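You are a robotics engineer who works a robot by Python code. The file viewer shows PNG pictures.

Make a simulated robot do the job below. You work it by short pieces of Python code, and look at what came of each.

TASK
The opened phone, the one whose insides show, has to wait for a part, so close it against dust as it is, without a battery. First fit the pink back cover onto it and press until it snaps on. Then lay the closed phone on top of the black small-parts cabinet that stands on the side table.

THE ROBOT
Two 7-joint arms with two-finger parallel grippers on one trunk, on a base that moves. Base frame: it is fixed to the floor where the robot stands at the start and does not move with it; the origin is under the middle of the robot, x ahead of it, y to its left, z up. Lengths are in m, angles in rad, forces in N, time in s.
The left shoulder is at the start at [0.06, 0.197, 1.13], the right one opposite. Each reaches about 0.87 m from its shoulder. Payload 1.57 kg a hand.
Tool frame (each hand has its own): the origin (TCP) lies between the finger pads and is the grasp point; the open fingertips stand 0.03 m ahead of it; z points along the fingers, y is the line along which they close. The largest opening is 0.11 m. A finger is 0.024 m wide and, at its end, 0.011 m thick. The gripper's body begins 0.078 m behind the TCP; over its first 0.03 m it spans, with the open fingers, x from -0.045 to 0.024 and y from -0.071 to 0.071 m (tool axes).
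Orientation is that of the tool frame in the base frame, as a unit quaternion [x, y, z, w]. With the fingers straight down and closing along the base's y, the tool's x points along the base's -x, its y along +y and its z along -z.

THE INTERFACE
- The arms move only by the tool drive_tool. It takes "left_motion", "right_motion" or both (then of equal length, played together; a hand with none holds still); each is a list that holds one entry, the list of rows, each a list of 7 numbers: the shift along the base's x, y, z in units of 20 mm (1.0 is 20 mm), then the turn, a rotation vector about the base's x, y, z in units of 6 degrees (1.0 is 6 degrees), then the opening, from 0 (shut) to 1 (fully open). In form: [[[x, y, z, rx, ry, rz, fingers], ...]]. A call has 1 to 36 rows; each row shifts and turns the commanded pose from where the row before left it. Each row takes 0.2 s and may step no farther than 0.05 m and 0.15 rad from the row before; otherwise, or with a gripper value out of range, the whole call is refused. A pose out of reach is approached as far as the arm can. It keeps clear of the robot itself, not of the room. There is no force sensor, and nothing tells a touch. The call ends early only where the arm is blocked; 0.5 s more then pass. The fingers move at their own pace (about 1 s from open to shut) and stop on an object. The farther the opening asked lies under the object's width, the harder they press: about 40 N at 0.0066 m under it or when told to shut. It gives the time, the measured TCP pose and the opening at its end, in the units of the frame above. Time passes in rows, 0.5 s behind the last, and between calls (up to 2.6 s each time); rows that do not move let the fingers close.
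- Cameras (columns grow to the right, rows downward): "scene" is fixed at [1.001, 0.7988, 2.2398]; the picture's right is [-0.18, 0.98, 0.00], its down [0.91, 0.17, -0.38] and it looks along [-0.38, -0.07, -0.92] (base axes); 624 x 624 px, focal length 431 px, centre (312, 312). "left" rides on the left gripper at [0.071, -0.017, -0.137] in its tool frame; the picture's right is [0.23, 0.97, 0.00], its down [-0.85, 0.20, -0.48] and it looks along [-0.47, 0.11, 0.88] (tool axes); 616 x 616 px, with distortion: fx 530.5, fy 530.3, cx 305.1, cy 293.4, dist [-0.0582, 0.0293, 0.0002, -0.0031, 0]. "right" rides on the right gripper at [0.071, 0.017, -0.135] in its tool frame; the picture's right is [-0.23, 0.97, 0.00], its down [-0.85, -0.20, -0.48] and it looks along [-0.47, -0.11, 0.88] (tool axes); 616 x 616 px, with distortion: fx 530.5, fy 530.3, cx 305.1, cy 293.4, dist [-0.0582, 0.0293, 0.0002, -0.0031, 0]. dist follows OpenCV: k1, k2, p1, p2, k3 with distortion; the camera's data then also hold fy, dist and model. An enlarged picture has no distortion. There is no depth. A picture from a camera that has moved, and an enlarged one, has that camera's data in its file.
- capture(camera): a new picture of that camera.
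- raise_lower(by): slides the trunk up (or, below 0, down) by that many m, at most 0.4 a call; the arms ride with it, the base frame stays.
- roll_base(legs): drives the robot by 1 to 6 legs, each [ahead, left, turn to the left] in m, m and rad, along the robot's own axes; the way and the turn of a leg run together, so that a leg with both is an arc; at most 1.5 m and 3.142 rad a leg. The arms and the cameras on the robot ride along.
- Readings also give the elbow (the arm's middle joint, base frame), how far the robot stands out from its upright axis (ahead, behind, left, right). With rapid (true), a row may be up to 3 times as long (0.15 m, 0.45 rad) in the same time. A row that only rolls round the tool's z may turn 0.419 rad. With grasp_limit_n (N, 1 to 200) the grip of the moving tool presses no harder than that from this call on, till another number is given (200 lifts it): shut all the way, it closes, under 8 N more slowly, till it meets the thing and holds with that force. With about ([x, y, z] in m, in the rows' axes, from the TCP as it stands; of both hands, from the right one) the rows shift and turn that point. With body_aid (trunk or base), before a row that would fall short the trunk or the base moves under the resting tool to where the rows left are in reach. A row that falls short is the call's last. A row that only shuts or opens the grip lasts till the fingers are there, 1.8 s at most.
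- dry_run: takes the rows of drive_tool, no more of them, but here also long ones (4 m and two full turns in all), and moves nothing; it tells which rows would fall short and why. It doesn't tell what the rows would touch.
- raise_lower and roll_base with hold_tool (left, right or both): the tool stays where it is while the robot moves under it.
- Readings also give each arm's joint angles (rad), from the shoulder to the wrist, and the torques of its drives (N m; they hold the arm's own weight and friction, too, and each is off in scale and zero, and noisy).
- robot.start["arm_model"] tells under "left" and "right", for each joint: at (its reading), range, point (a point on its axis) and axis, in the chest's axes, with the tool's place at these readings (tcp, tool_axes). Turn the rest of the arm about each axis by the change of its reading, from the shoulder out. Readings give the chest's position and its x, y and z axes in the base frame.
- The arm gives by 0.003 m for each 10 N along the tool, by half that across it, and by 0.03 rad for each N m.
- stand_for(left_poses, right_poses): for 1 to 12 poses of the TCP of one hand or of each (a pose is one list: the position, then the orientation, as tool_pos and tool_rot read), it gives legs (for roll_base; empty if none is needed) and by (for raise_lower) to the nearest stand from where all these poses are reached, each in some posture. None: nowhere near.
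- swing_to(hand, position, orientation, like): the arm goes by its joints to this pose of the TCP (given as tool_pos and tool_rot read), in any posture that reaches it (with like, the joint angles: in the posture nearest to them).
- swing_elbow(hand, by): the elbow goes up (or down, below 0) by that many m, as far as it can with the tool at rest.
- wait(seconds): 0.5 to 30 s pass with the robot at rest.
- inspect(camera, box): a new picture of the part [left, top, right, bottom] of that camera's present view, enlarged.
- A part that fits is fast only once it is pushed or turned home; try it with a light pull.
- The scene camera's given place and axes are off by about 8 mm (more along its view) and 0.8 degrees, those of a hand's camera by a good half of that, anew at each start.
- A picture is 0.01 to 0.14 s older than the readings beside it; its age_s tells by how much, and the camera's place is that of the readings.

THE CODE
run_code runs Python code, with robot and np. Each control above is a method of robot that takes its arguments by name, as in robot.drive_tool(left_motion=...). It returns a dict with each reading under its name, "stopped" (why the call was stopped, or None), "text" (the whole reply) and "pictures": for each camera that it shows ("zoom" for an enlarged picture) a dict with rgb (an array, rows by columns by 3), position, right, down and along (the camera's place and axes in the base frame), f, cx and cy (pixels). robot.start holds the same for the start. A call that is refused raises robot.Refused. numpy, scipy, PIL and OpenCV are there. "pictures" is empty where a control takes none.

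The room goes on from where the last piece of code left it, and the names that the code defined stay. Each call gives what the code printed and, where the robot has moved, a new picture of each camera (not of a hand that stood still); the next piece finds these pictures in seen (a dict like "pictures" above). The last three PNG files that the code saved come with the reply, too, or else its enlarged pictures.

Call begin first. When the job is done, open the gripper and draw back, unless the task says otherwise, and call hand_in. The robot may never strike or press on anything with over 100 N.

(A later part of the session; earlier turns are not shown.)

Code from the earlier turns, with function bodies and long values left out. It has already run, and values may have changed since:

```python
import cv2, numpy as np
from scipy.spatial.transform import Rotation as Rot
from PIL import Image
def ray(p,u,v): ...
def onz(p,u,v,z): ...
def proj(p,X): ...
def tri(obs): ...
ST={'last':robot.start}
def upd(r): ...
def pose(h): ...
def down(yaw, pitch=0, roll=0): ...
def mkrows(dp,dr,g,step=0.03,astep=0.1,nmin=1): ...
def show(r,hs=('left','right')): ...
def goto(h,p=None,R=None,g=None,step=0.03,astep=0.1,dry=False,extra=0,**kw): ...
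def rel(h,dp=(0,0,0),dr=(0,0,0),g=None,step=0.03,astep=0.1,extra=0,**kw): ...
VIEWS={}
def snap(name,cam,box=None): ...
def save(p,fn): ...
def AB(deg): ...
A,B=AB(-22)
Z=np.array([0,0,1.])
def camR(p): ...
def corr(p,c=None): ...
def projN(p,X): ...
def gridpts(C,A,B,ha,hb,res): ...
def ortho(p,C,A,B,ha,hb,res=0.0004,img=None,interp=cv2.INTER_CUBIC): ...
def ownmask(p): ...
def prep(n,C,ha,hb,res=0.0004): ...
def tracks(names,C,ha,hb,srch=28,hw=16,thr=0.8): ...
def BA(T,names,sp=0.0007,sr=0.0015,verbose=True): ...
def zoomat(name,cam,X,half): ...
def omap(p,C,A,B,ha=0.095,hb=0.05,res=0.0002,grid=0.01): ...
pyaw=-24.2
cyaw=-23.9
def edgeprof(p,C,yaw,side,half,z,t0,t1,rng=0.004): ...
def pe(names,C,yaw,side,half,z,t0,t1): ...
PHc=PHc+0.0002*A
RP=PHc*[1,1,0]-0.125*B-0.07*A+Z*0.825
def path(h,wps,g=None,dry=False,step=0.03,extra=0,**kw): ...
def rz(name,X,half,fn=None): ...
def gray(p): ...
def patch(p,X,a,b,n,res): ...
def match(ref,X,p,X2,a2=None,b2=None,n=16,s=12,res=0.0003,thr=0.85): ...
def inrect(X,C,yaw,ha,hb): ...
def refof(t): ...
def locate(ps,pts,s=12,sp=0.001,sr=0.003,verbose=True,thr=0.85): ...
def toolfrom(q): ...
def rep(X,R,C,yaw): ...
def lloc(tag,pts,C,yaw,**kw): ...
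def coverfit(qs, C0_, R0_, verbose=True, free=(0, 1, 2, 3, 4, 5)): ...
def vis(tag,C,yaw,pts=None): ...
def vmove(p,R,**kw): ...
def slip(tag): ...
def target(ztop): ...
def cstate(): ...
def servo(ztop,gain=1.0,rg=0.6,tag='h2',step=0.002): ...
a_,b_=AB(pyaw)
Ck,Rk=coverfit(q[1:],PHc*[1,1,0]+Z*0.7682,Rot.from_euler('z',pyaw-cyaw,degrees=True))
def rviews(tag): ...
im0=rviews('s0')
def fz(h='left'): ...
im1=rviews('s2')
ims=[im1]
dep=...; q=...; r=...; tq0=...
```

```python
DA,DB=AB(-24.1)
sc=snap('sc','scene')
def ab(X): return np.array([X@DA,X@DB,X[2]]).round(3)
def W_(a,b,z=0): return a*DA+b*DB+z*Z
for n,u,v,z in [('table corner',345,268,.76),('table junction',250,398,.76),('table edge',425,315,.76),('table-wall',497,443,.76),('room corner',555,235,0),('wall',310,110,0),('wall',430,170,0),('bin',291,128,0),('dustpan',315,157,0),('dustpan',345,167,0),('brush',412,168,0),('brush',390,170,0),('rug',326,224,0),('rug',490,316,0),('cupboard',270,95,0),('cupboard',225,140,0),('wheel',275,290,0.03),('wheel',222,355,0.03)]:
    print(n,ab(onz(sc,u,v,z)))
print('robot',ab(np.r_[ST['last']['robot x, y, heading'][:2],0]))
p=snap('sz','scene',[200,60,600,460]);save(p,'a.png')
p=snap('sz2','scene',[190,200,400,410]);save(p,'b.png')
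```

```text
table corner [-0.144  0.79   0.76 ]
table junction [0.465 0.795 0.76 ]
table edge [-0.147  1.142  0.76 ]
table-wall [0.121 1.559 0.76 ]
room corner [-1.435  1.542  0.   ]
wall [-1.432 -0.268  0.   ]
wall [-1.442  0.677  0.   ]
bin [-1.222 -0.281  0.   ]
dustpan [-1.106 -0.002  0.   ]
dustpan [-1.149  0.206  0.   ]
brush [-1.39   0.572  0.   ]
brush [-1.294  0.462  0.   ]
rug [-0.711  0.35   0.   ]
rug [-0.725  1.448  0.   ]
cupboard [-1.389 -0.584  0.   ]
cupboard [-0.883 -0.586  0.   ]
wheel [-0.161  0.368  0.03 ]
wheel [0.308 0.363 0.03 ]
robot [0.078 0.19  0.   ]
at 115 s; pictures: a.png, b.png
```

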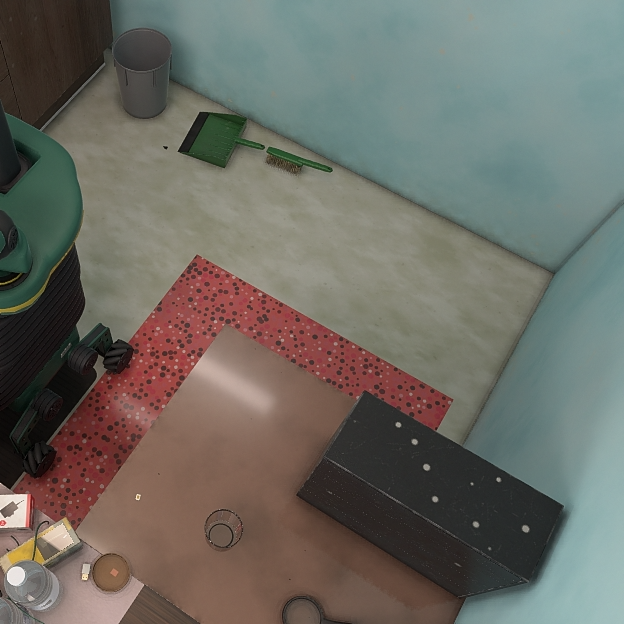

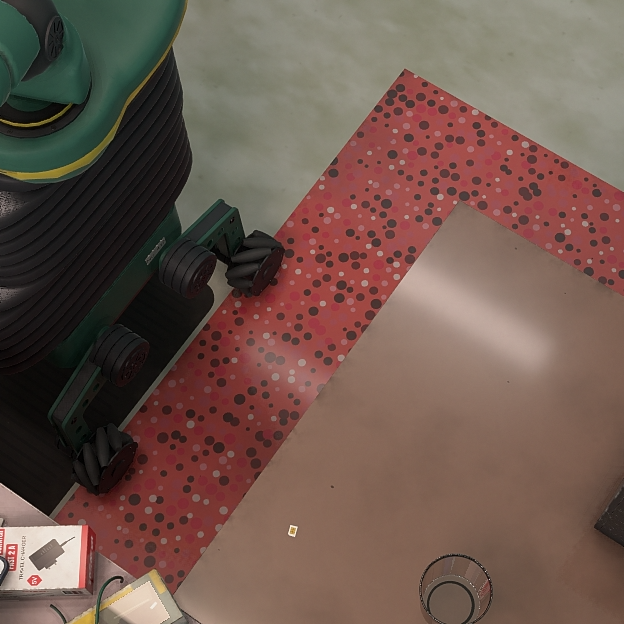

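```python
r=rel('left',0.012*Z,step=0.005)
r=rel('left',0.044*a_,g=0.09/0.11,step=0.01,extra=4)
print(r['text'])
q=vis('k4',PHc,pyaw)
Ck,Rk=coverfit(q[1:],PHc*[1,1,0]+Z*0.7682,Rot.from_euler('z',pyaw-cyaw,degrees=True));print(rep(Ck,Rk*Rot.from_euler('z',cyaw,degrees=True),PHc,pyaw))
tp=pose('left')[0]
for s in (1,-1):
    print(s,path('left',[(tp+0.06*Z,down(pyaw)),(tp+0.06*Z+0.07*A+0.15*B,down(pyaw+s*90))],dry=True))
```

```text
left [0.5792 0.0271 0.8172] ypr [-24.37   0.36   0.04] w 0.0 tq [0.25, -13.76, 4.92, -2.68, 0.04, -0.11, 0.0]
left [0.6188 0.0084 0.8175] ypr [-24.49   0.05   0.22] w 0.0898 tq [0.24, -15.9, 5.19, -2.72, 0.0, -0.05, 0.11]
clock: 118.3
left_tool_pos: [0.6188, 0.0084, 0.8175]
left_tool_rot: [0.212, 0.977, 0.002, 0.0]
left_grip_width: 0.0898
left_joint angles: [0.363, 1.121, 0.913, 1.772, 1.986, -0.895, -2.051]
left_joint torques: [0.24, -15.9, 5.19, -2.72, 0.0, -0.05, 0.11]
left_elbow: [0.5711, 0.2596, 1.2453]
right_tool_pos: [0.4986, -0.0696, 0.8231]
right_tool_rot: [-0.311, 0.858, 0.139, 0.384]
right_grip_width: 0.1098
right_joint angles: [0.763, 1.084, 0.649, 2.375, -0.852, -0.374, -0.719]
right_joint torques: [0.29, -10.56, 4.43, 1.57, -0.3, -0.77, 0.03]
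right_elbow: [0.2571, -0.3208, 1.2481]
left joints allow a turn about the tool's z of: [1.047, -5.585]
trunk travel left (down, up): [-0.625, 0.365]
robot x, y, heading: [0.1493, 0.1416, -0.414]
stands out: [0.535, 0.331, 0.346, 0.456]
chest position: [0.1527, 0.141, 1.1282]
chest axes: [[0.9166, -0.3998, -0.0026], [0.3998, 0.9166, 0.0005], [0.0021, -0.0015, 1.0]]
located [58, 9, 42, 23] [ 0.0003 -0.0003 -0.0005 -0.0007  0.0017 -0.0008] rms 0.98
vis  da -0.36 db -0.19 z 0.8175  ypr [-0.17  0.06  0.28]
read da -1.15 db -0.80 z 0.8175  ypr [-0.29  0.05  0.22]
coverfit [0, 5, 9] [-0.0002 -0.0004  0.0002  0.0005  0.0007  0.0015]
da -0.03 db -0.50 z 0.7684  ypr [0.09 0.05 0.01]
1 every row is in reach
-1 left hand would fall short: row 11, 12, 13, 14, 15, 16, 17, 18 (row 11: joint 7 at its end (1 is at the shoulder); short by 0.006 m and 0.07 rad; another posture of the arm reaches the last pose; with body_aid the robot looks for a place from which the rows are in reach)
at 118 s; pictures: scene, left, 298_zoom.png, 299_zoom.png, 300_zoom.png
```

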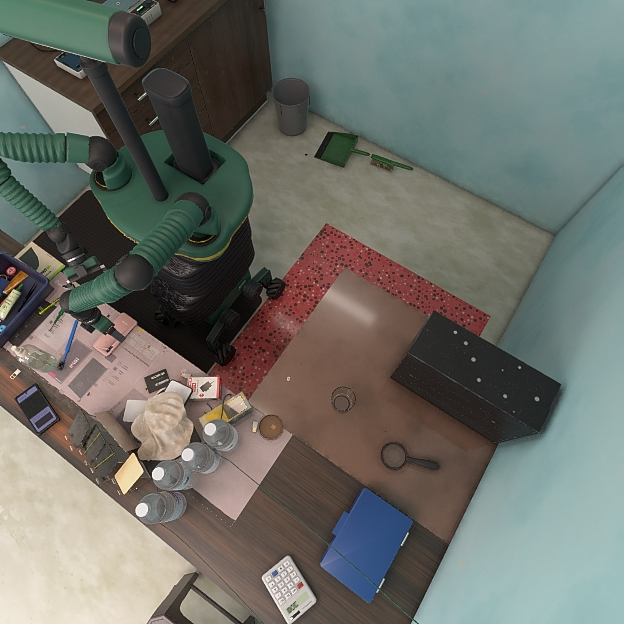

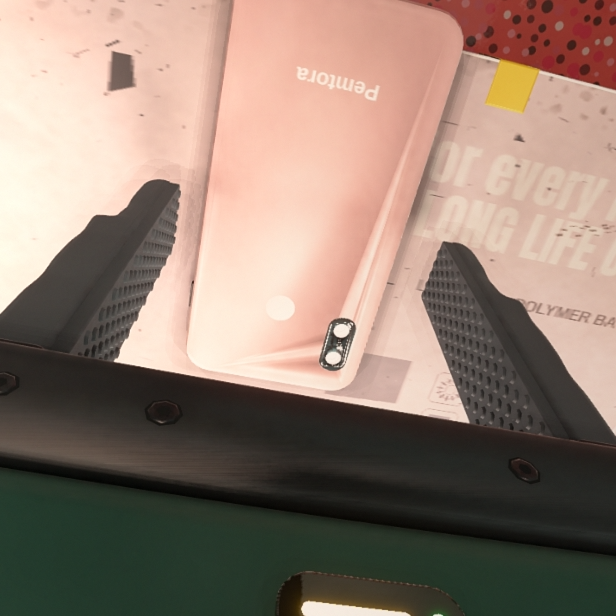

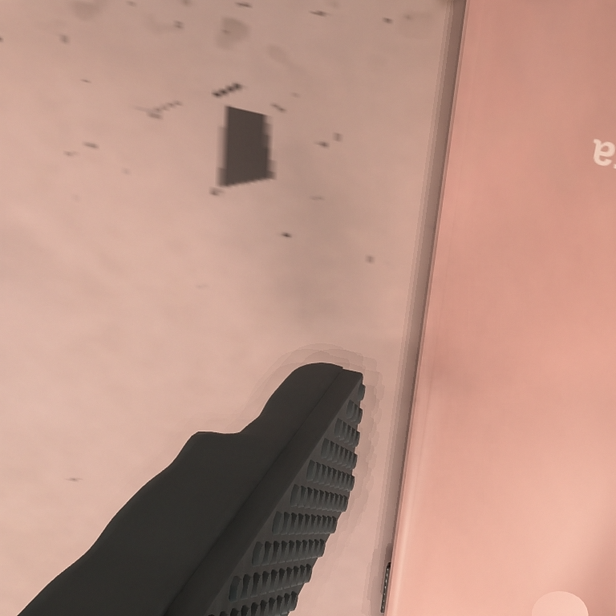

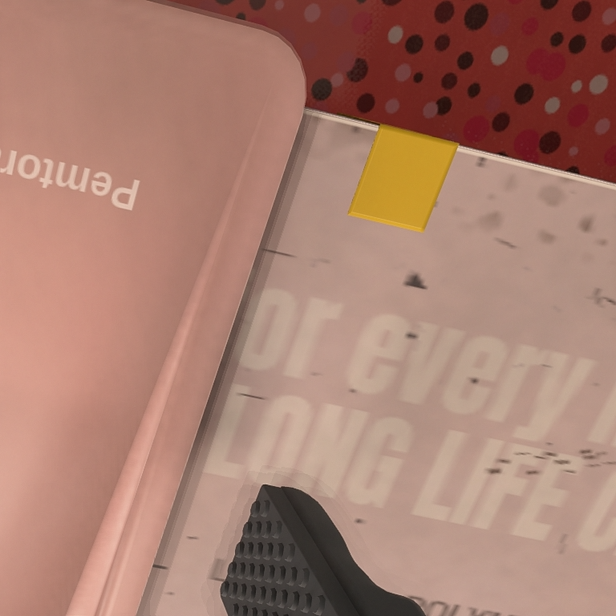

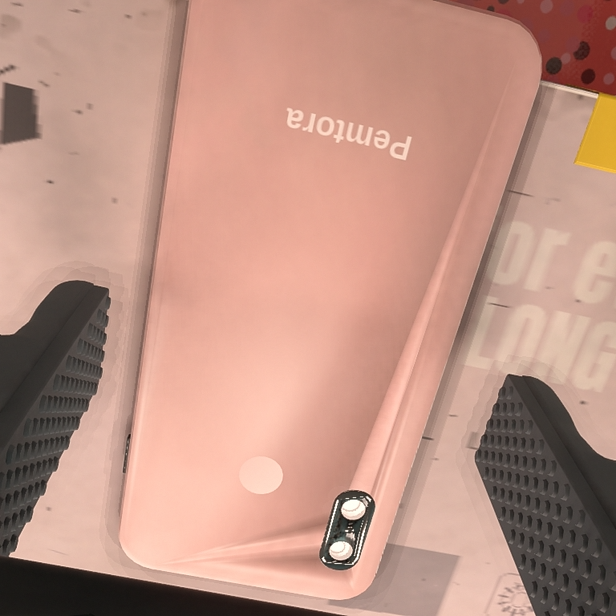

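```python
PK=Ck*[1,1,0]+0.002*a_;pyaw2=pyaw+0.09
vmove(PK+Z*0.7925,down(pyaw2),step=0.005,extra=2)
q=vis('k5',PK,pyaw2)
p_=PK+Z*0.7896
r=rel('left',(p_-ST['vp'])*[0.7,0.7,1],0.5*np.degrees((down(pyaw2)*ST['vR'].inv()).as_rotvec()),step=0.001,extra=3)
q=vis('k5',PK,pyaw2)
r=rel('left',g=0.0,extra=6,grasp_limit_n=15)
r=upd(robot.wait(seconds=0.7));print(r['left_grip_width'])
q=vis('g6',PK,pyaw2);Qp=q
ZG=ST['vp'][2]
r=rel('left',0.007*Z,step=0.001,extra=2)
q=vis('k6',PK,pyaw2);slip('k6')
Image.fromarray(rviews('s4')).save('a.png')
p=rz('r9',PHc+0.005*Z,150,'b.png')
```

```text
left [0.6202 0.0073 0.7905] ypr [-24.37  -0.02  -0.11] w 0.0898 tq [0.52, -16.33, 5.04, -2.45, -0.07, 0.02, 0.06]
located [44, 9, 35, 6] [-0.0006 -0.0002  0.0007 -0.0015  0.0001  0.0013] rms 0.97
vis  da -0.56 db -0.73 z 0.7917  ypr [-0.23 -0.04 -0.06]
read da -1.39 db -0.73 z 0.7905  ypr [-0.26 -0.02 -0.11]
left [0.6224 0.0078 0.791 ] ypr [-24.37  -0.05  -0.22] w 0.0898 tq [0.08, -15.9, 5.0, -2.5, 0.0, -0.04, 0.0]
located [46, 9, 34, 5] [ 0.0001 -0.0004  0.0007 -0.0011  0.0016  0.001 ] rms 0.94
vis  da -0.07 db 0.14 z 0.7901  ypr [-0.23 -0.09 -0.11]
read da 0.42 db 0.63 z 0.7910  ypr [-0.26 -0.05 -0.22]
left [0.6223 0.008  0.791 ] ypr [-24.01  -0.11   0.02] w 0.0769 tq [-0.39, -15.45, 4.72, -2.06, 0.1, -0.01, 0.04]
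0.0769
located [45, 8, 38, 7] [-0.0015  0.      0.0015 -0.002   0.002  -0.0004] rms 1.04
vis  da -0.04 db 0.32 z 0.7900  ypr [ 0.21 -0.    0.16]
read da 0.39 db 0.94 z 0.7910  ypr [ 0.1  -0.11  0.02]
left [0.6214 0.0074 0.7979] ypr [-24.01   0.02   0.11] w 0.0769 tq [0.49, -15.64, 5.06, -3.0, 0.03, -0.08, -0.03]
located [43, 9, 37, 9] [-0.0001 -0.0001  0.0006 -0.0023  0.0015  0.0007] rms 0.8
vis  da 0.32 db 0.02 z 0.7971  ypr [0.21 0.09 0.23]
read da -0.33 db -0.15 z 0.7979  ypr [0.1  0.02 0.11]
slip px [(0, 0, 0.99), (0, 0, 1.0)]
at 127 s; pictures: scene, left, a.png, b.png
```

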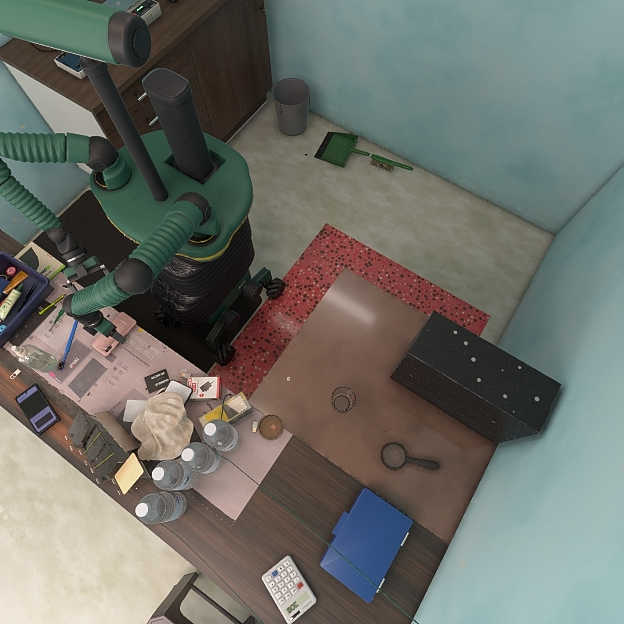

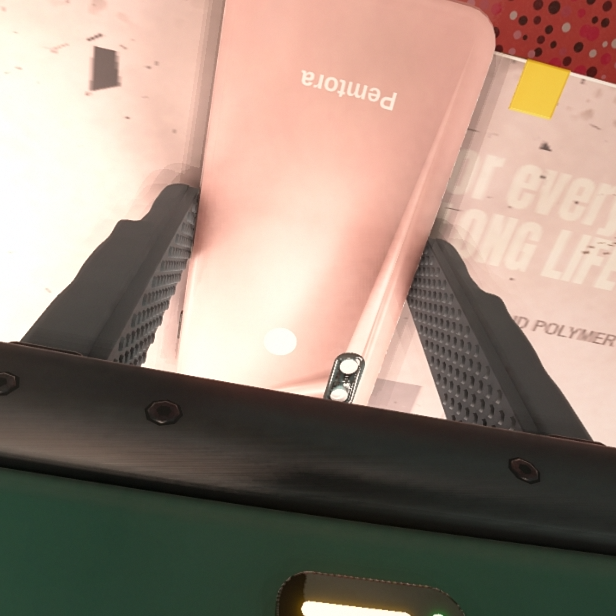

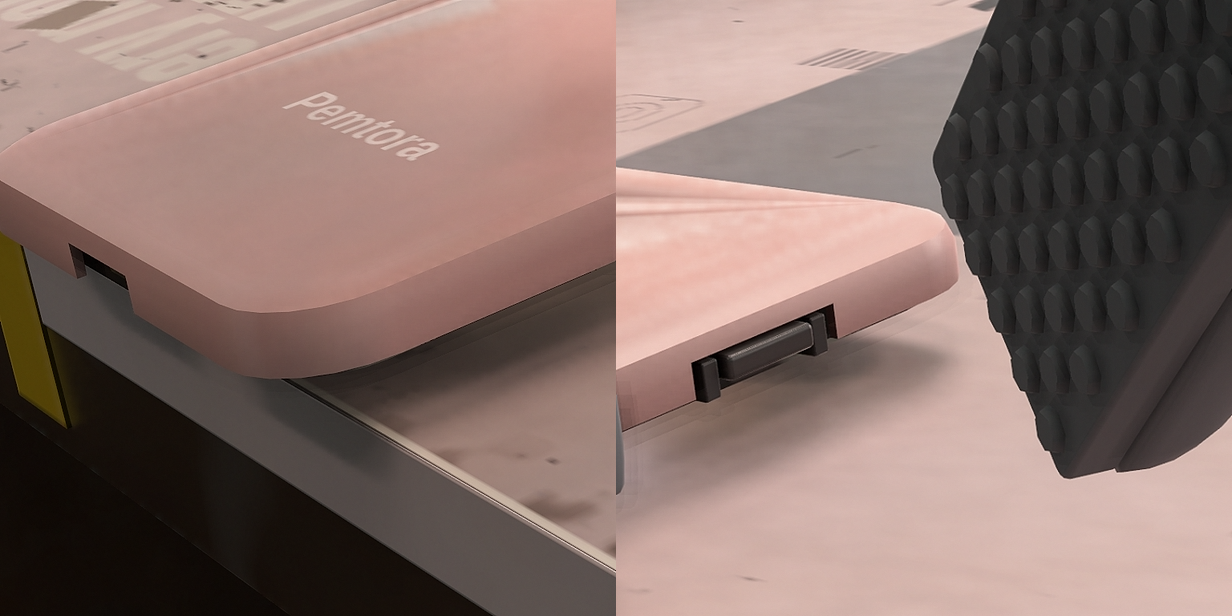

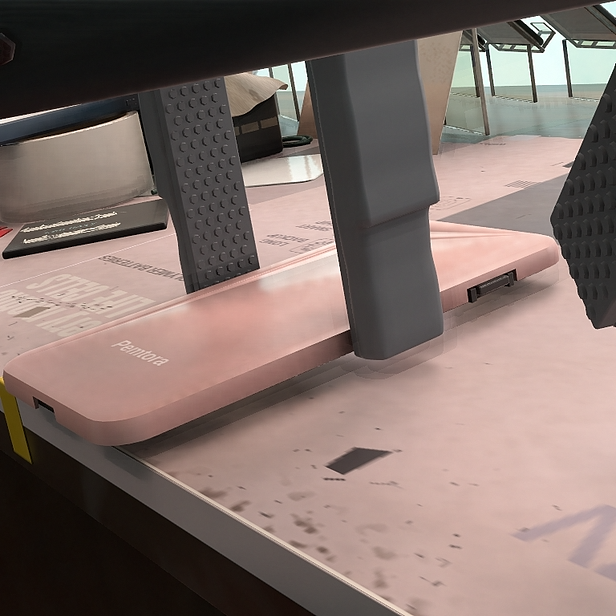

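```python
def slip2():
    b=gray(snap('tmp','left',[110,0,510,400]));a=gray(VIEWS['g6']);out=[]
    for x0,y0,x1,y1 in [(285,105,440,185),(325,535,390,600)]:
        S=cv2.matchTemplate(b[y0-10:y1+10,x0-10:x1+10],a[y0:y1,x0:x1],cv2.TM_CCOEFF_NORMED);j,i=np.unravel_index(S.argmax(),S.shape)
        try:
            dx=0.5*(S[j,i-1]-S[j,i+1])/(S[j,i-1]-2*S[j,i]+S[j,i+1]);dy=0.5*(S[j-1,i]-S[j+1,i])/(S[j-1,i]-2*S[j,i]+S[j+1,i])
        except IndexError: dx=dy=0
        out.append((round(float(i-10+dx),2),round(float(j-10+dy),2),round(float(S.max()),2)))
    print('slip',out,'w',ST['last']['left_grip_width'])
slip2()
upd(robot.wait(seconds=20));slip2()
rows=[[0.35*a_[0]*s,0.35*a_[1]*s,0.3*s,0,0,0,0] for s in (1,-1,1,-1,1,-1)]
r=upd(robot.drive_tool(left_motion=[rows]));slip2()
Image.fromarray(rviews('s5')).save('a.png')
print(np.linalg.norm(pose('left')[0]-pose('right')[0]))
```

```text
slip [(0.01, 0.0, 0.99), (0.01, 0.01, 1.0)] w 0.0769
slip [(0.01, 0.0, 1.0), (-0.0, -0.01, 1.0)] w 0.0769
slip [(0.02, 0.01, 1.0), (0.0, 0.0, 1.0)] w 0.0769
0.14771029077217337
at 149 s; pictures: scene, a.png
```

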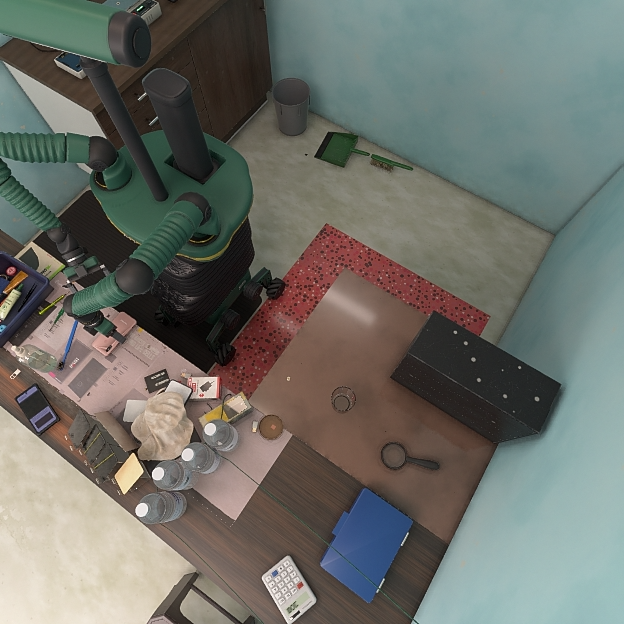

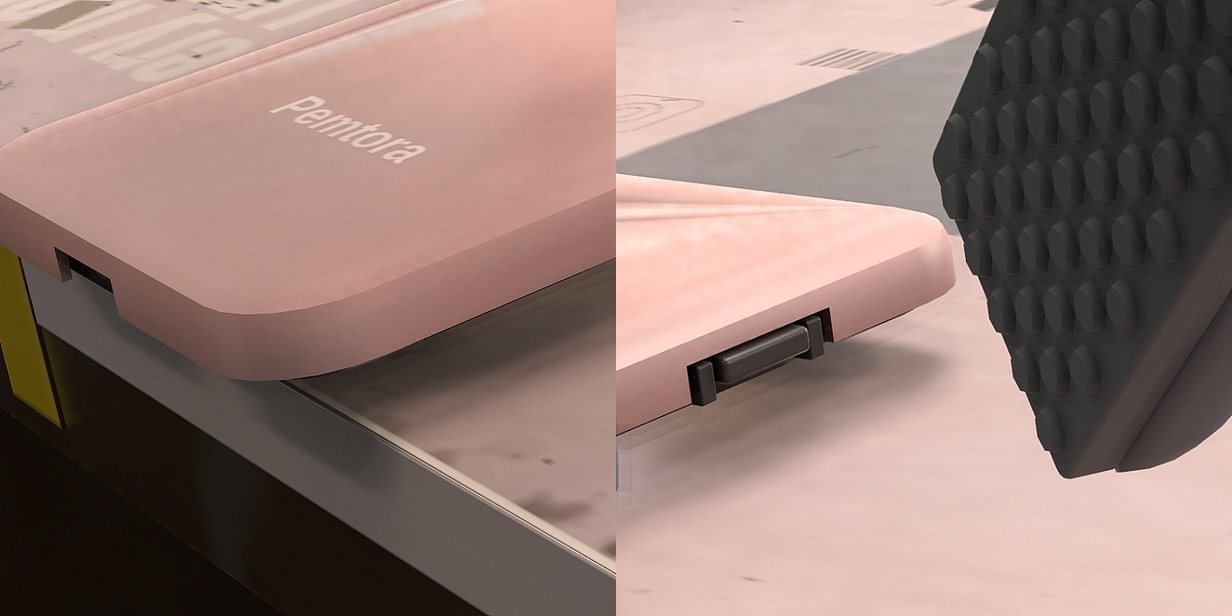

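```python
RH=W_(0.078+0.36,0.19-0.17,0.93)
Wp=[(RP+Z*0.07-0.01*B,down(10,10)),(RH,down(-24))]
t=path('right',Wp,dry=True);print(t)
if 'short' not in t:
    path('right',Wp)
    r=rel('left',0.06*Z,step=0.008,extra=1);slip2()
    r=upd(robot.raise_lower(by=0.3));print(r['text']);slip2()
```

```text
every row is in reach
right [ 0.4081 -0.1608  0.9306] ypr [-24.13  -0.06   0.25] w 0.1098 tq [-0.15, -7.87, -0.12, -3.24, -0.15, 0.1, 0.08]
left [0.6224 0.008  0.8579] ypr [-24.13   0.38  -0.43] w 0.0769 tq [-0.04, -14.76, 5.65, -3.85, 0.08, -0.15, -0.01]
slip [(-0.0, 0.0, 0.99), (0.0, 0.02, 0.99)] w 0.0769
clock: 158.5
left_tool_pos: [0.6236, 0.008, 1.1556]
left_tool_rot: [0.209, 0.978, -0.003, -0.004]
left_grip_width: 0.0769
left_joint angles: [0.401, 1.047, 0.974, 1.782, 2.073, -0.948, -2.1]
left_joint torques: [0.63, -15.91, 5.75, -3.57, 0.05, -0.09, 0.01]
left_elbow: [0.5626, 0.2644, 1.5668]
right_tool_pos: [0.4092, -0.1605, 1.2318]
right_tool_rot: [0.208, 0.978, 0.002, 0.001]
right_grip_width: 0.1098
right_joint angles: [-0.103, 0.236, -0.026, 2.367, 0.019, 0.538, 0.068]
right_joint torques: [0.14, -8.79, -0.01, -2.97, -0.11, 0.09, 0.05]
right_elbow: [0.2296, -0.099, 1.7264]
trunk travel left (down, up): [-0.925, 0.065]
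robot x, y, heading: [0.1493, 0.1416, -0.414]
stands out: [0.54, 0.331, 0.352, 0.302]
chest position: [0.1524, 0.1417, 1.4295]
chest axes: [[0.9166, -0.3998, -0.0024], [0.3998, 0.9166, -0.0001], [0.0022, -0.0009, 1.0]]
slip [(0.01, 0.0, 0.99), (0.11, 0.17, 0.9)] w 0.0769
at 159 s; pictures: scene, right, left, 345_zoom.png, 347_zoom.png
```

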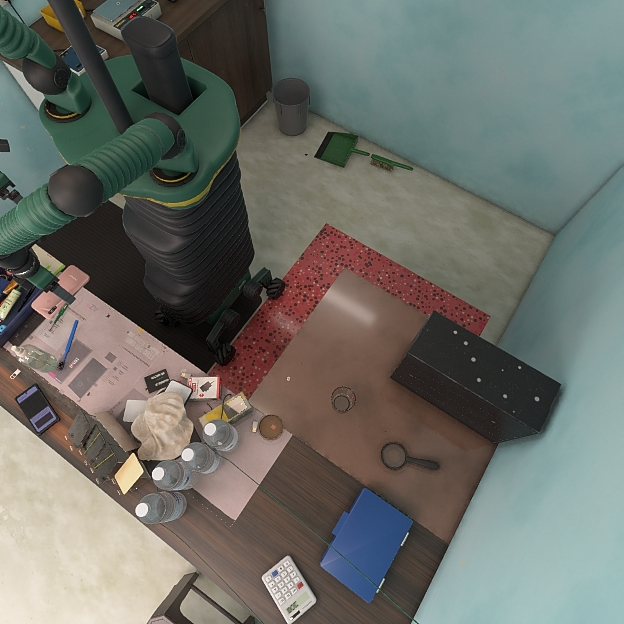

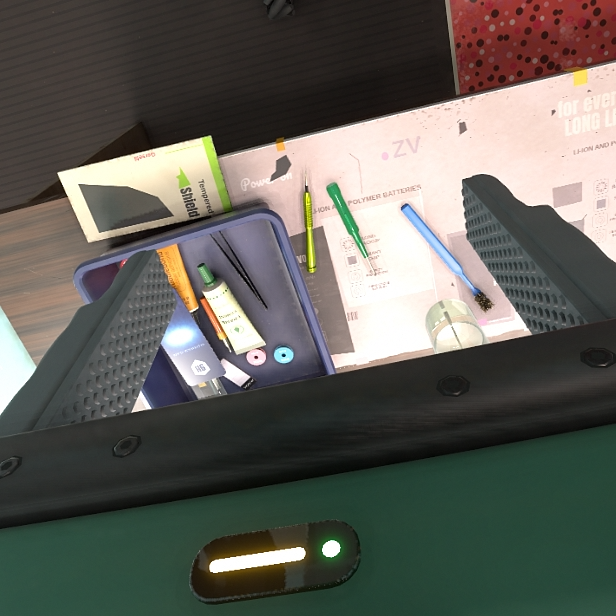

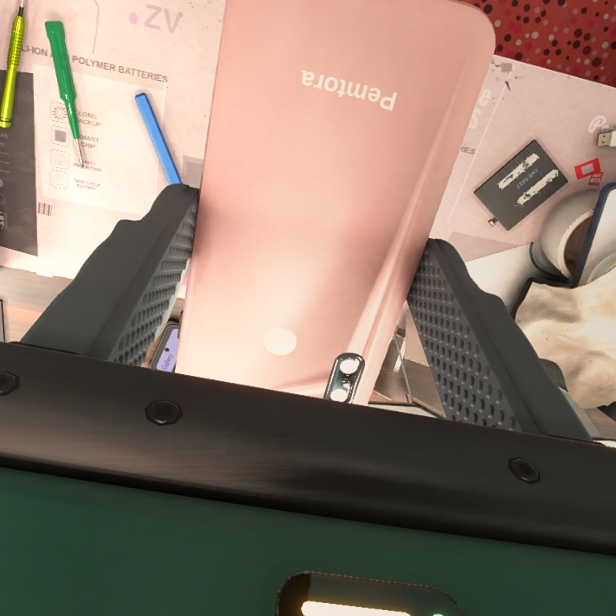

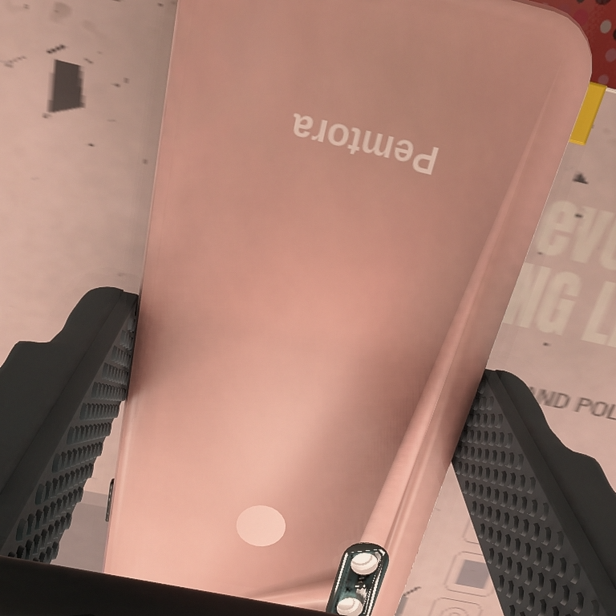

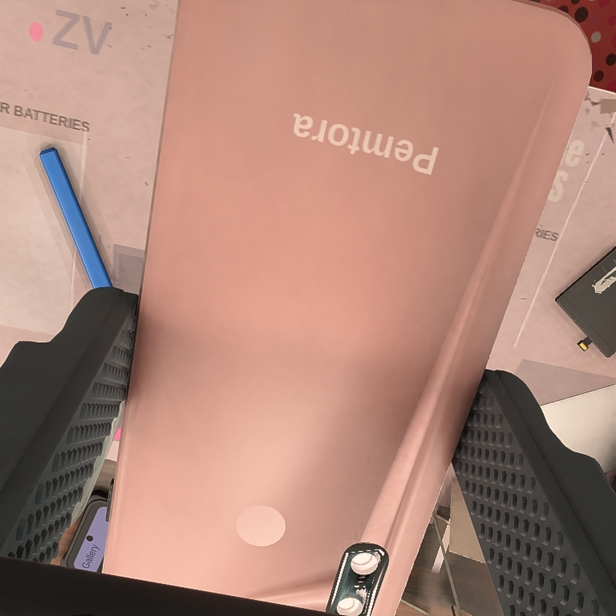

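```python
im=robot.start['pictures']['scene']['rgb'].copy()
for a0,b0,col in [(0.078,0.33,(255,255,0)),(-0.58,0.33,(0,255,255)),(-0.58,1.0,(255,0,255))]:
    pts=projN(sc,np.array([W_(a0+i*0.33,b0+j*0.30) for i,j in [(1,1),(1,-1),(-1,-1),(-1,1)]]))
    cv2.polylines(im,[pts.astype(np.int32)],True,col,1)
Image.fromarray(im).resize((936,936)).save('a.png')
r=upd(robot.roll_base(legs=[[-0.2,0.13,0]]));print(r['stopped'],ab(np.r_[r['robot x, y, heading'][:2],0]),r['robot x, y, heading']);slip2()
```

```text
None [-0.122  0.319  0.   ] [0.0191, 0.3411, -0.418]
slip [(0.02, 0.0, 0.97), (0.0, 0.27, 0.78)] w 0.0769
at 168 s; pictures: scene, right, left, a.png
```

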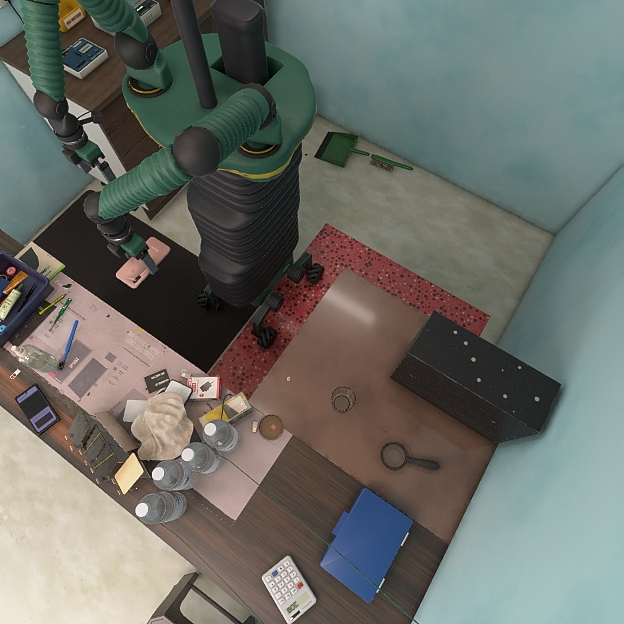

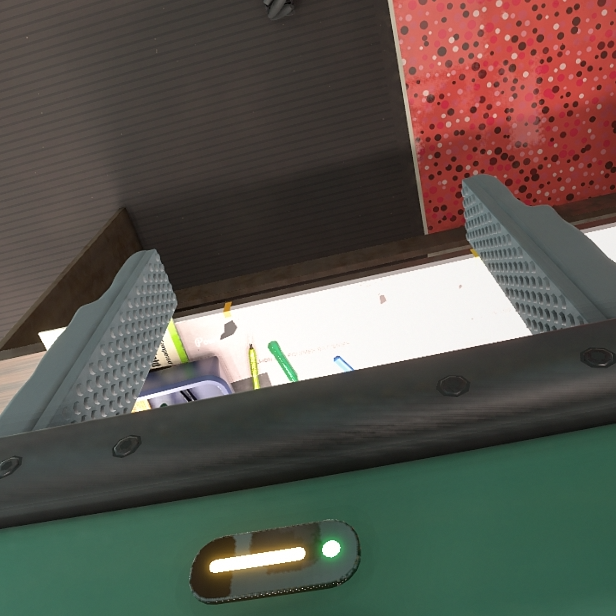

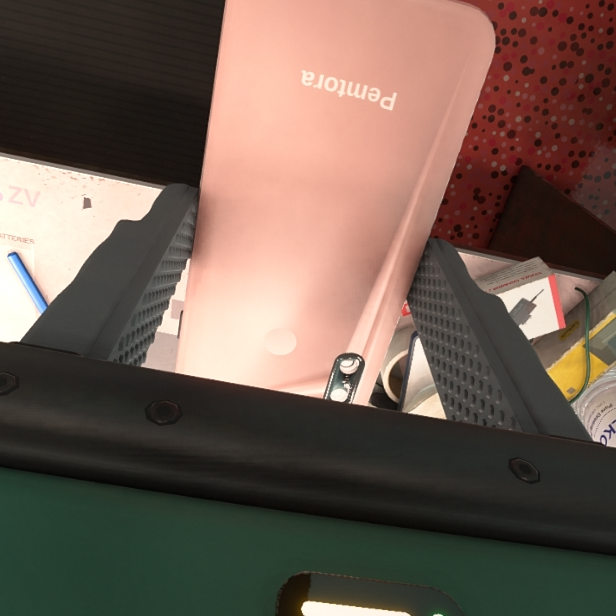

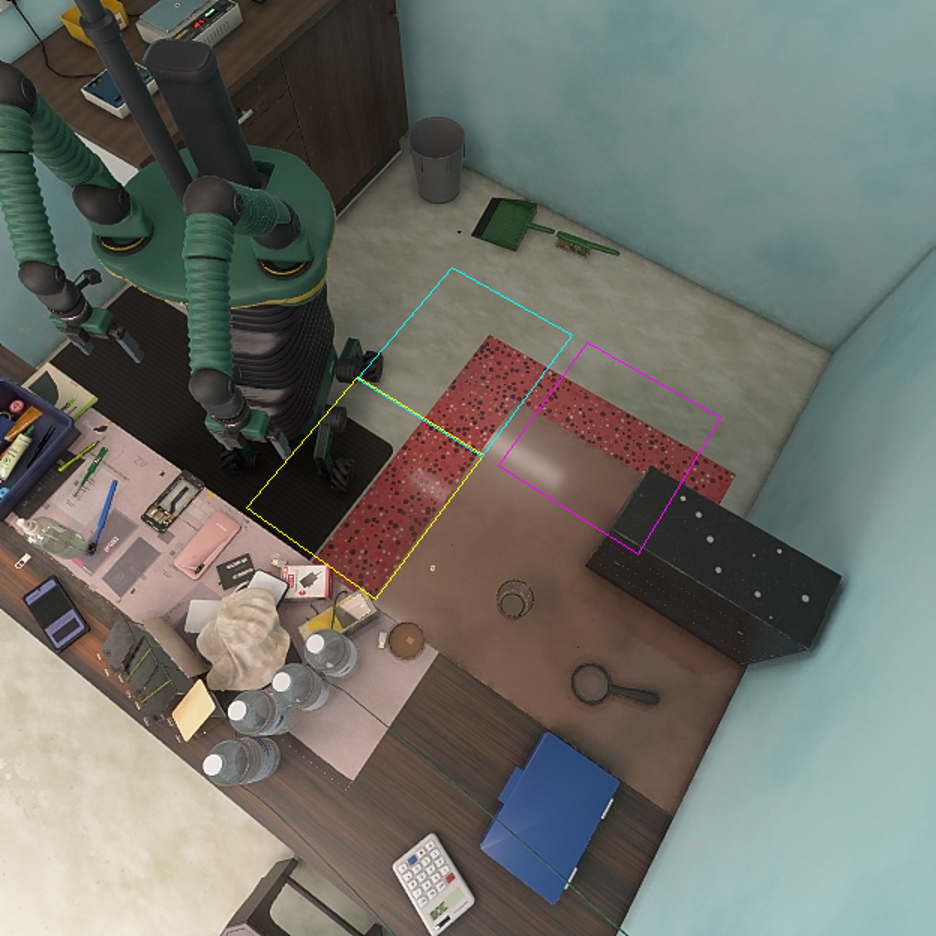

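```python
r=upd(robot.roll_base(legs=[[-0.48,0.0,0],[0,0.35,0]]));print(r['stopped'],ab(np.r_[r['robot x, y, heading'][:2],0]),r['robot x, y, heading'],ab(pose('left')[0]));slip2()
p=snap('cb0','left')
```

```text
None [-0.603  0.667  0.   ] [-0.2778, 0.8549, -0.42] [-0.117  0.734  1.157]
slip [(0.05, -0.01, 0.97), (0.16, -0.69, 0.35)] w 0.0769
at 182 s; pictures: scene, right, left, 353_zoom.png
```

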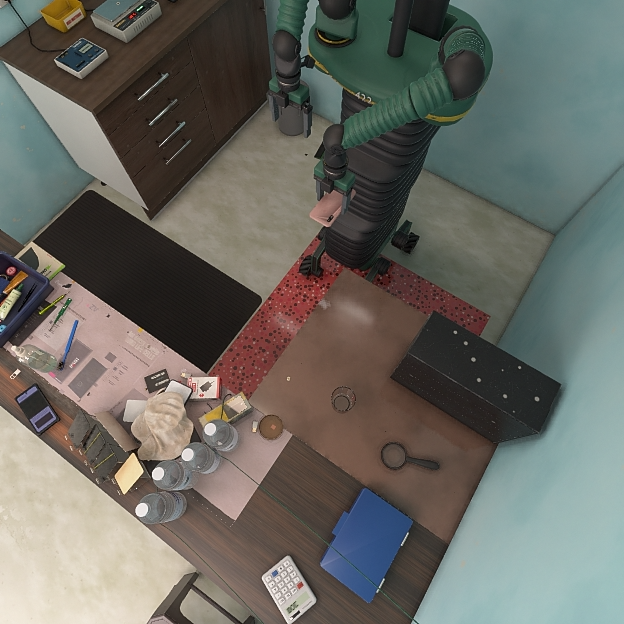

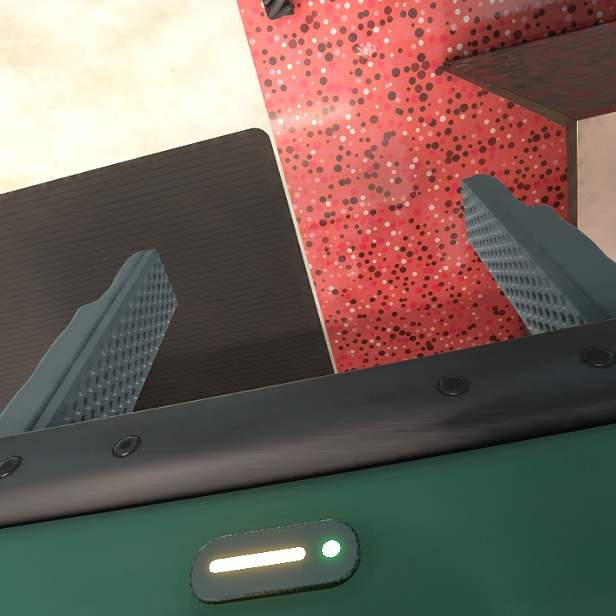

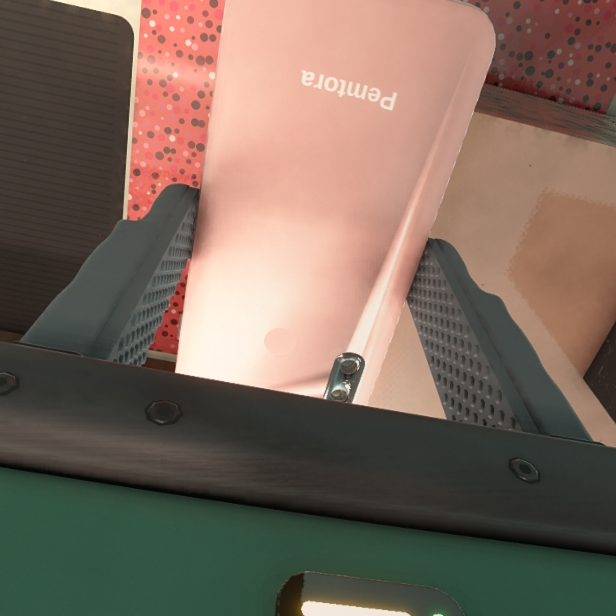

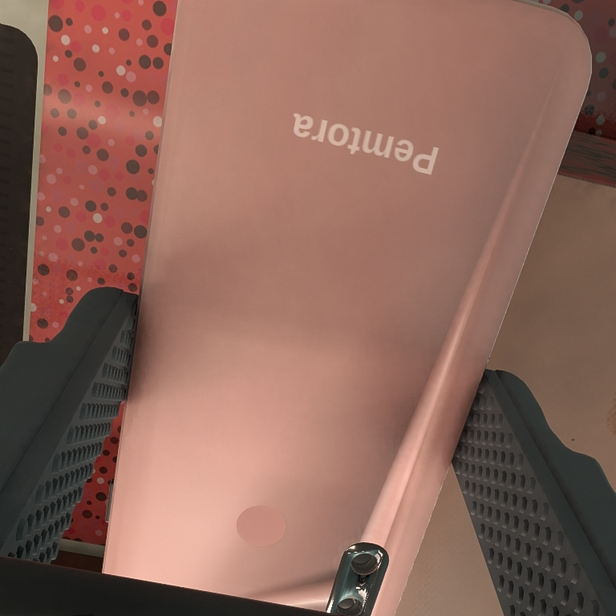

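```python
r=upd(robot.roll_base(legs=[[0,0.33,0]]));print(r['stopped'],ab(np.r_[r['robot x, y, heading'][:2],0]),r['robot x, y, heading'],ab(pose('left')[0]),r['stands out']);slip2()
p=snap('cb1','left');p=snap('cb1z','left',[356,20,616,280]);save(p,'a.png')
p=snap('scz','scene',[380,290,570,480]);save(p,'b.png')
```

```text
None [-0.606  0.995  0.   ] [-0.147, 1.1559, -0.415] [-0.12   1.075  1.157] [0.539, 0.321, 0.367, 0.29]
slip [(0.03, -0.02, 0.96), (0.48, -0.84, 0.38)] w 0.0769
at 189 s; pictures: scene, right, left, a.png, b.png
```

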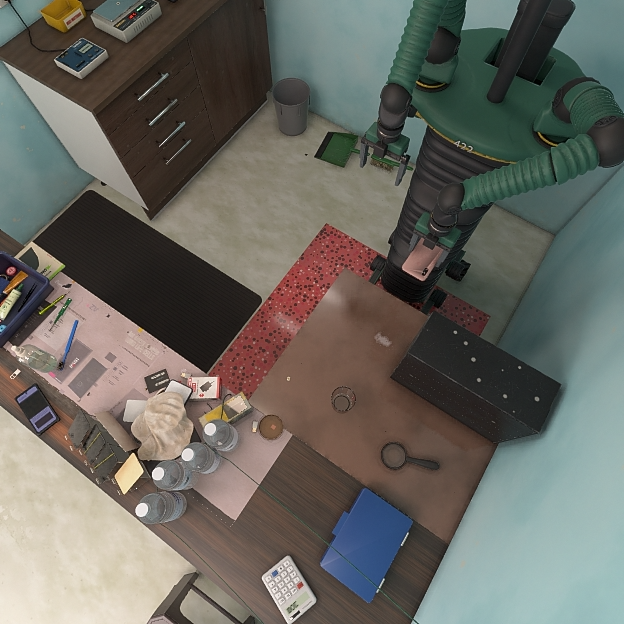

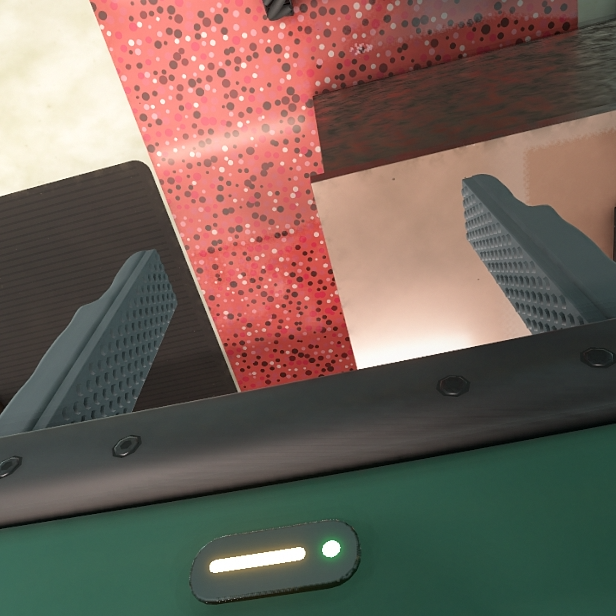

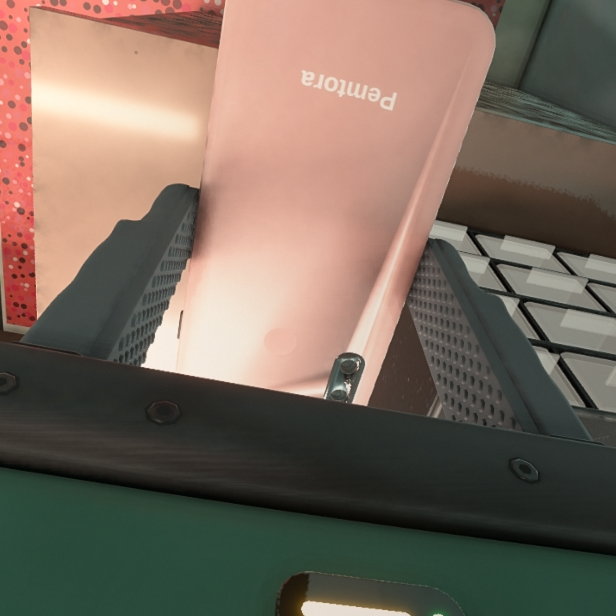

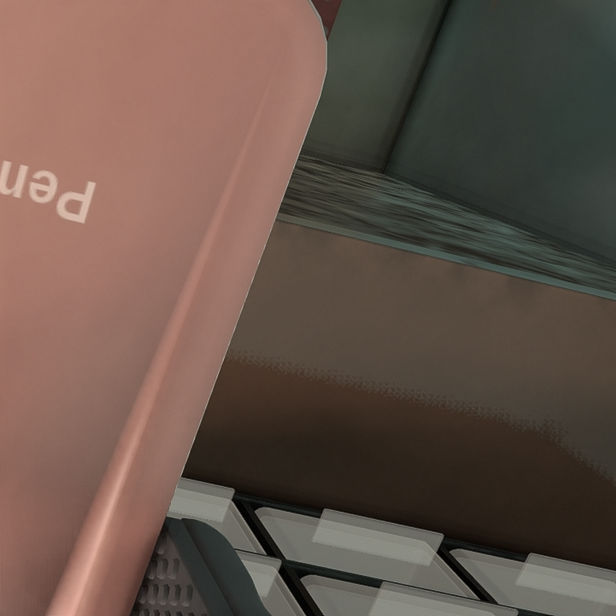

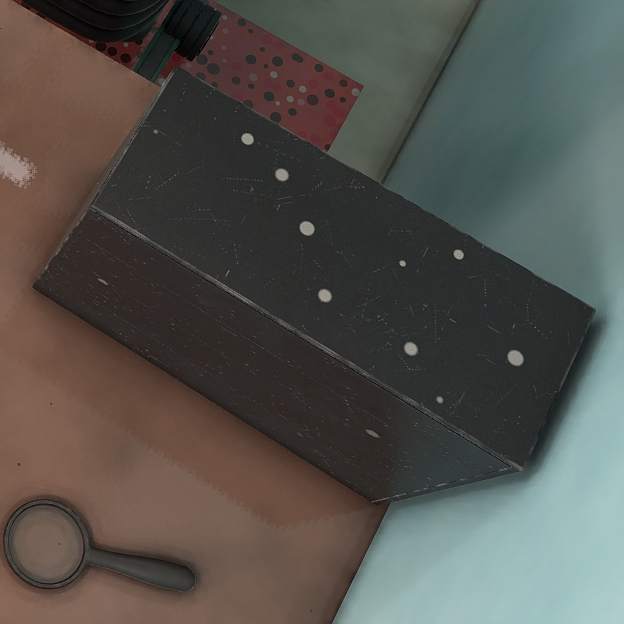

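```python
Wp=[(W_(-0.12,1.08,1.19),down(-24.1)),(W_(-0.09,1.13,1.19),down(65.9))]
t=path('left',Wp,dry=True,step=0.01);print(t)
if 'short' not in t:
    r=goto('left',*Wp[0],step=0.01)
    r=goto('left',*Wp[1],step=0.01,astep=0.06,extra=2);slip2();print(r['text'])
    p=snap('cb2','left');p=snap('cb2z','left',[0,0,400,400]);save(p,'a.png');p=snap('cb2y','left',[316,0,616,300]);save(p,'b.png')
```

```text
every row is in reach
left [0.3285 1.0266 1.1906] ypr [-24.37  -0.13   0.5 ] w 0.0769 tq [-0.09, -14.04, 5.02, -4.18, 0.03, -0.16, 0.01]
left [0.3786 1.0669 1.1904] ypr [65.66  0.03  0.16] w 0.0769 tq [-0.29, -16.29, 4.0, -4.45, -0.04, -0.01, 0.05]
slip [(0.02, -0.04, 0.94), (-0.02, -0.29, 0.39)] w 0.0769
clock: 197.8
left_tool_pos: [0.3786, 1.0669, 1.1904]
left_tool_rot: [-0.542, 0.84, 0.001, -0.001]
left_grip_width: 0.0769
left_joint angles: [0.408, 0.866, 0.768, 1.717, 2.389, -0.881, -0.89]
left_joint torques: [-0.29, -16.29, 4.0, -4.45, -0.04, -0.01, 0.05]
left_elbow: [0.2403, 1.2861, 1.6134]
right_tool_pos: [0.1135, 0.8537, 1.232]
right_tool_rot: [0.211, 0.977, 0.002, 0.0]
right_grip_width: 0.1098
right_joint angles: [-0.108, 0.236, -0.024, 2.365, 0.019, 0.538, 0.075]
right_joint torques: [0.17, -8.14, -0.06, -3.02, -0.09, 0.0, 0.01]
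right_elbow: [-0.0694, 0.9181, 1.7249]
left joints allow a turn about the tool's z of: [2.269, -4.189]
trunk travel left (down, up): [-0.925, 0.065]
robot x, y, heading: [-0.1479, 1.1553, -0.411]
stands out: [0.573, 0.321, 0.347, 0.29]
chest position: [-0.1421, 1.1536, 1.4288]
chest axes: [[0.9148, -0.4038, -0.0025], [0.4038, 0.9148, -0.0003], [0.0024, -0.0007, 1.0]]
at 198 s; pictures: scene, right, left, a.png, b.png
```

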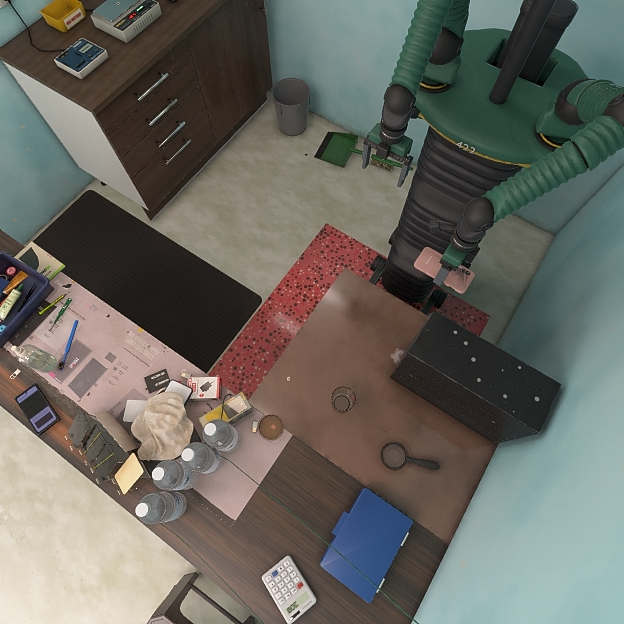

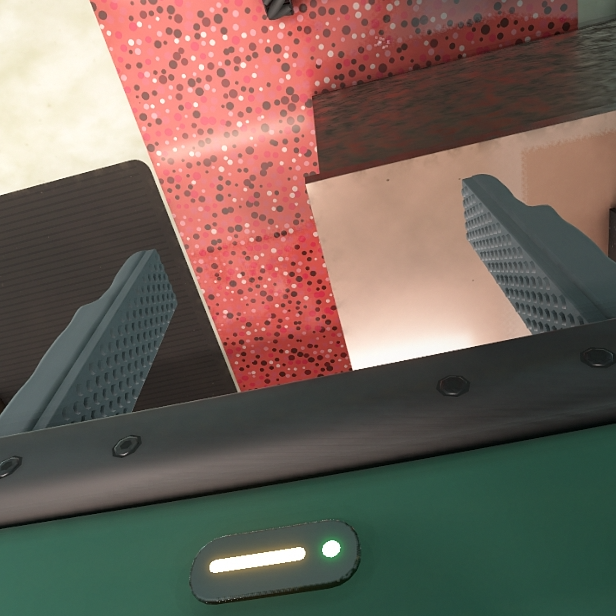

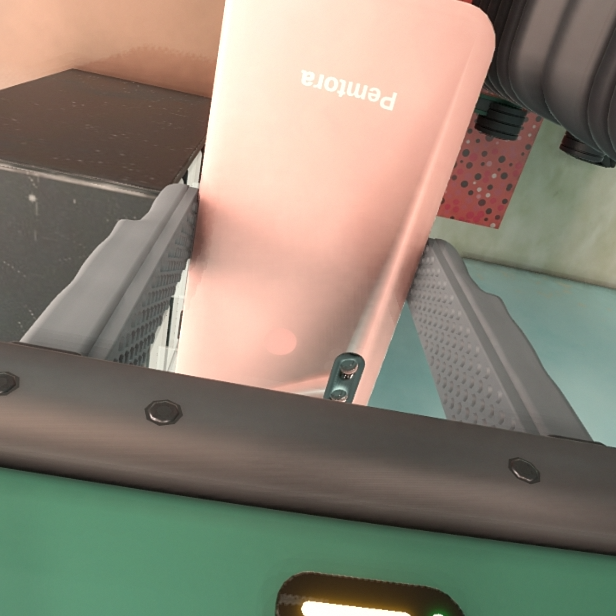

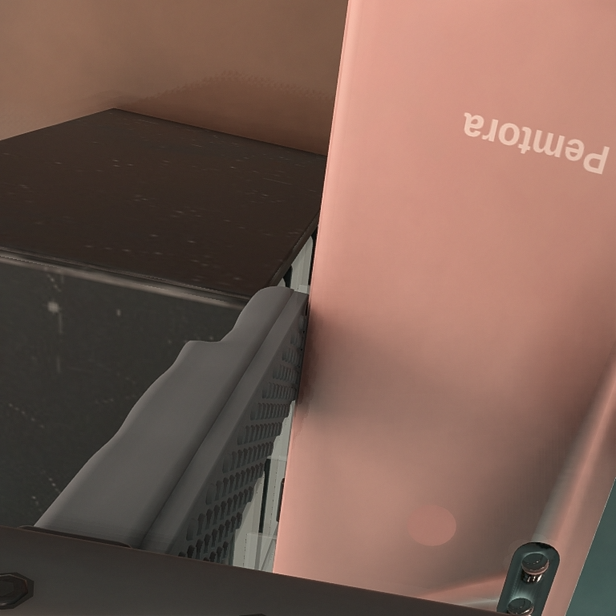

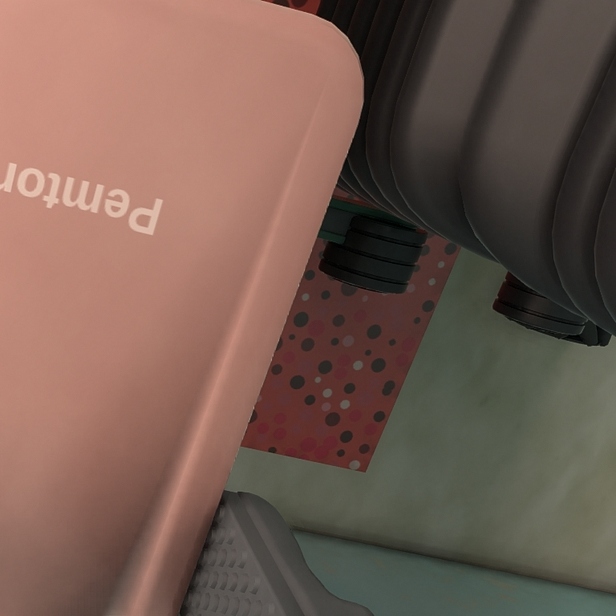

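```python
X,e=tri([(corr(VIEWS['cb2z']),54,307),(VIEWS['scz'],157,132)]);print(ab(X),e)
X2,e=tri([(corr(VIEWS['cb2z']),113,108),(VIEWS['scz'],33,286)]);print(ab(X2),e)
for u,v in [(91,207),(522,470),(596,310),(174,68)]: print(ab(onz(VIEWS['scz'],u,v,X[2])))
r=upd(robot.roll_base(legs=[[0.06,0.02,0]]));print(r['stopped'],ab(np.r_[r['robot x, y, heading'][:2],0]),r['robot x, y, heading'],ab(pose('left')[0]),r['stands out']);slip2()
p=snap('cb3z','left',[0,0,400,400]);save(p,'a.png')
```

```text
[0.044 1.172 1.071] [0.0009370027317667538, 0.0009370027317664175]
[0.134 1.157 0.778] [0.0029669742534792877, 0.0029669742534792066]
[0.138 1.157 1.071]
[0.133 1.551 1.071]
[-0.023  1.55   1.071]
[-0.018  1.154  1.071]
None [-0.545  1.013  0.   ] [-0.0842, 1.147, -0.416] [-0.031  1.148  1.189] [0.574, 0.319, 0.347, 0.292]
slip [(0.03, -0.04, 0.94), (0.05, -0.6, 0.38)] w 0.0769
at 200 s; pictures: scene, right, left, a.png
```

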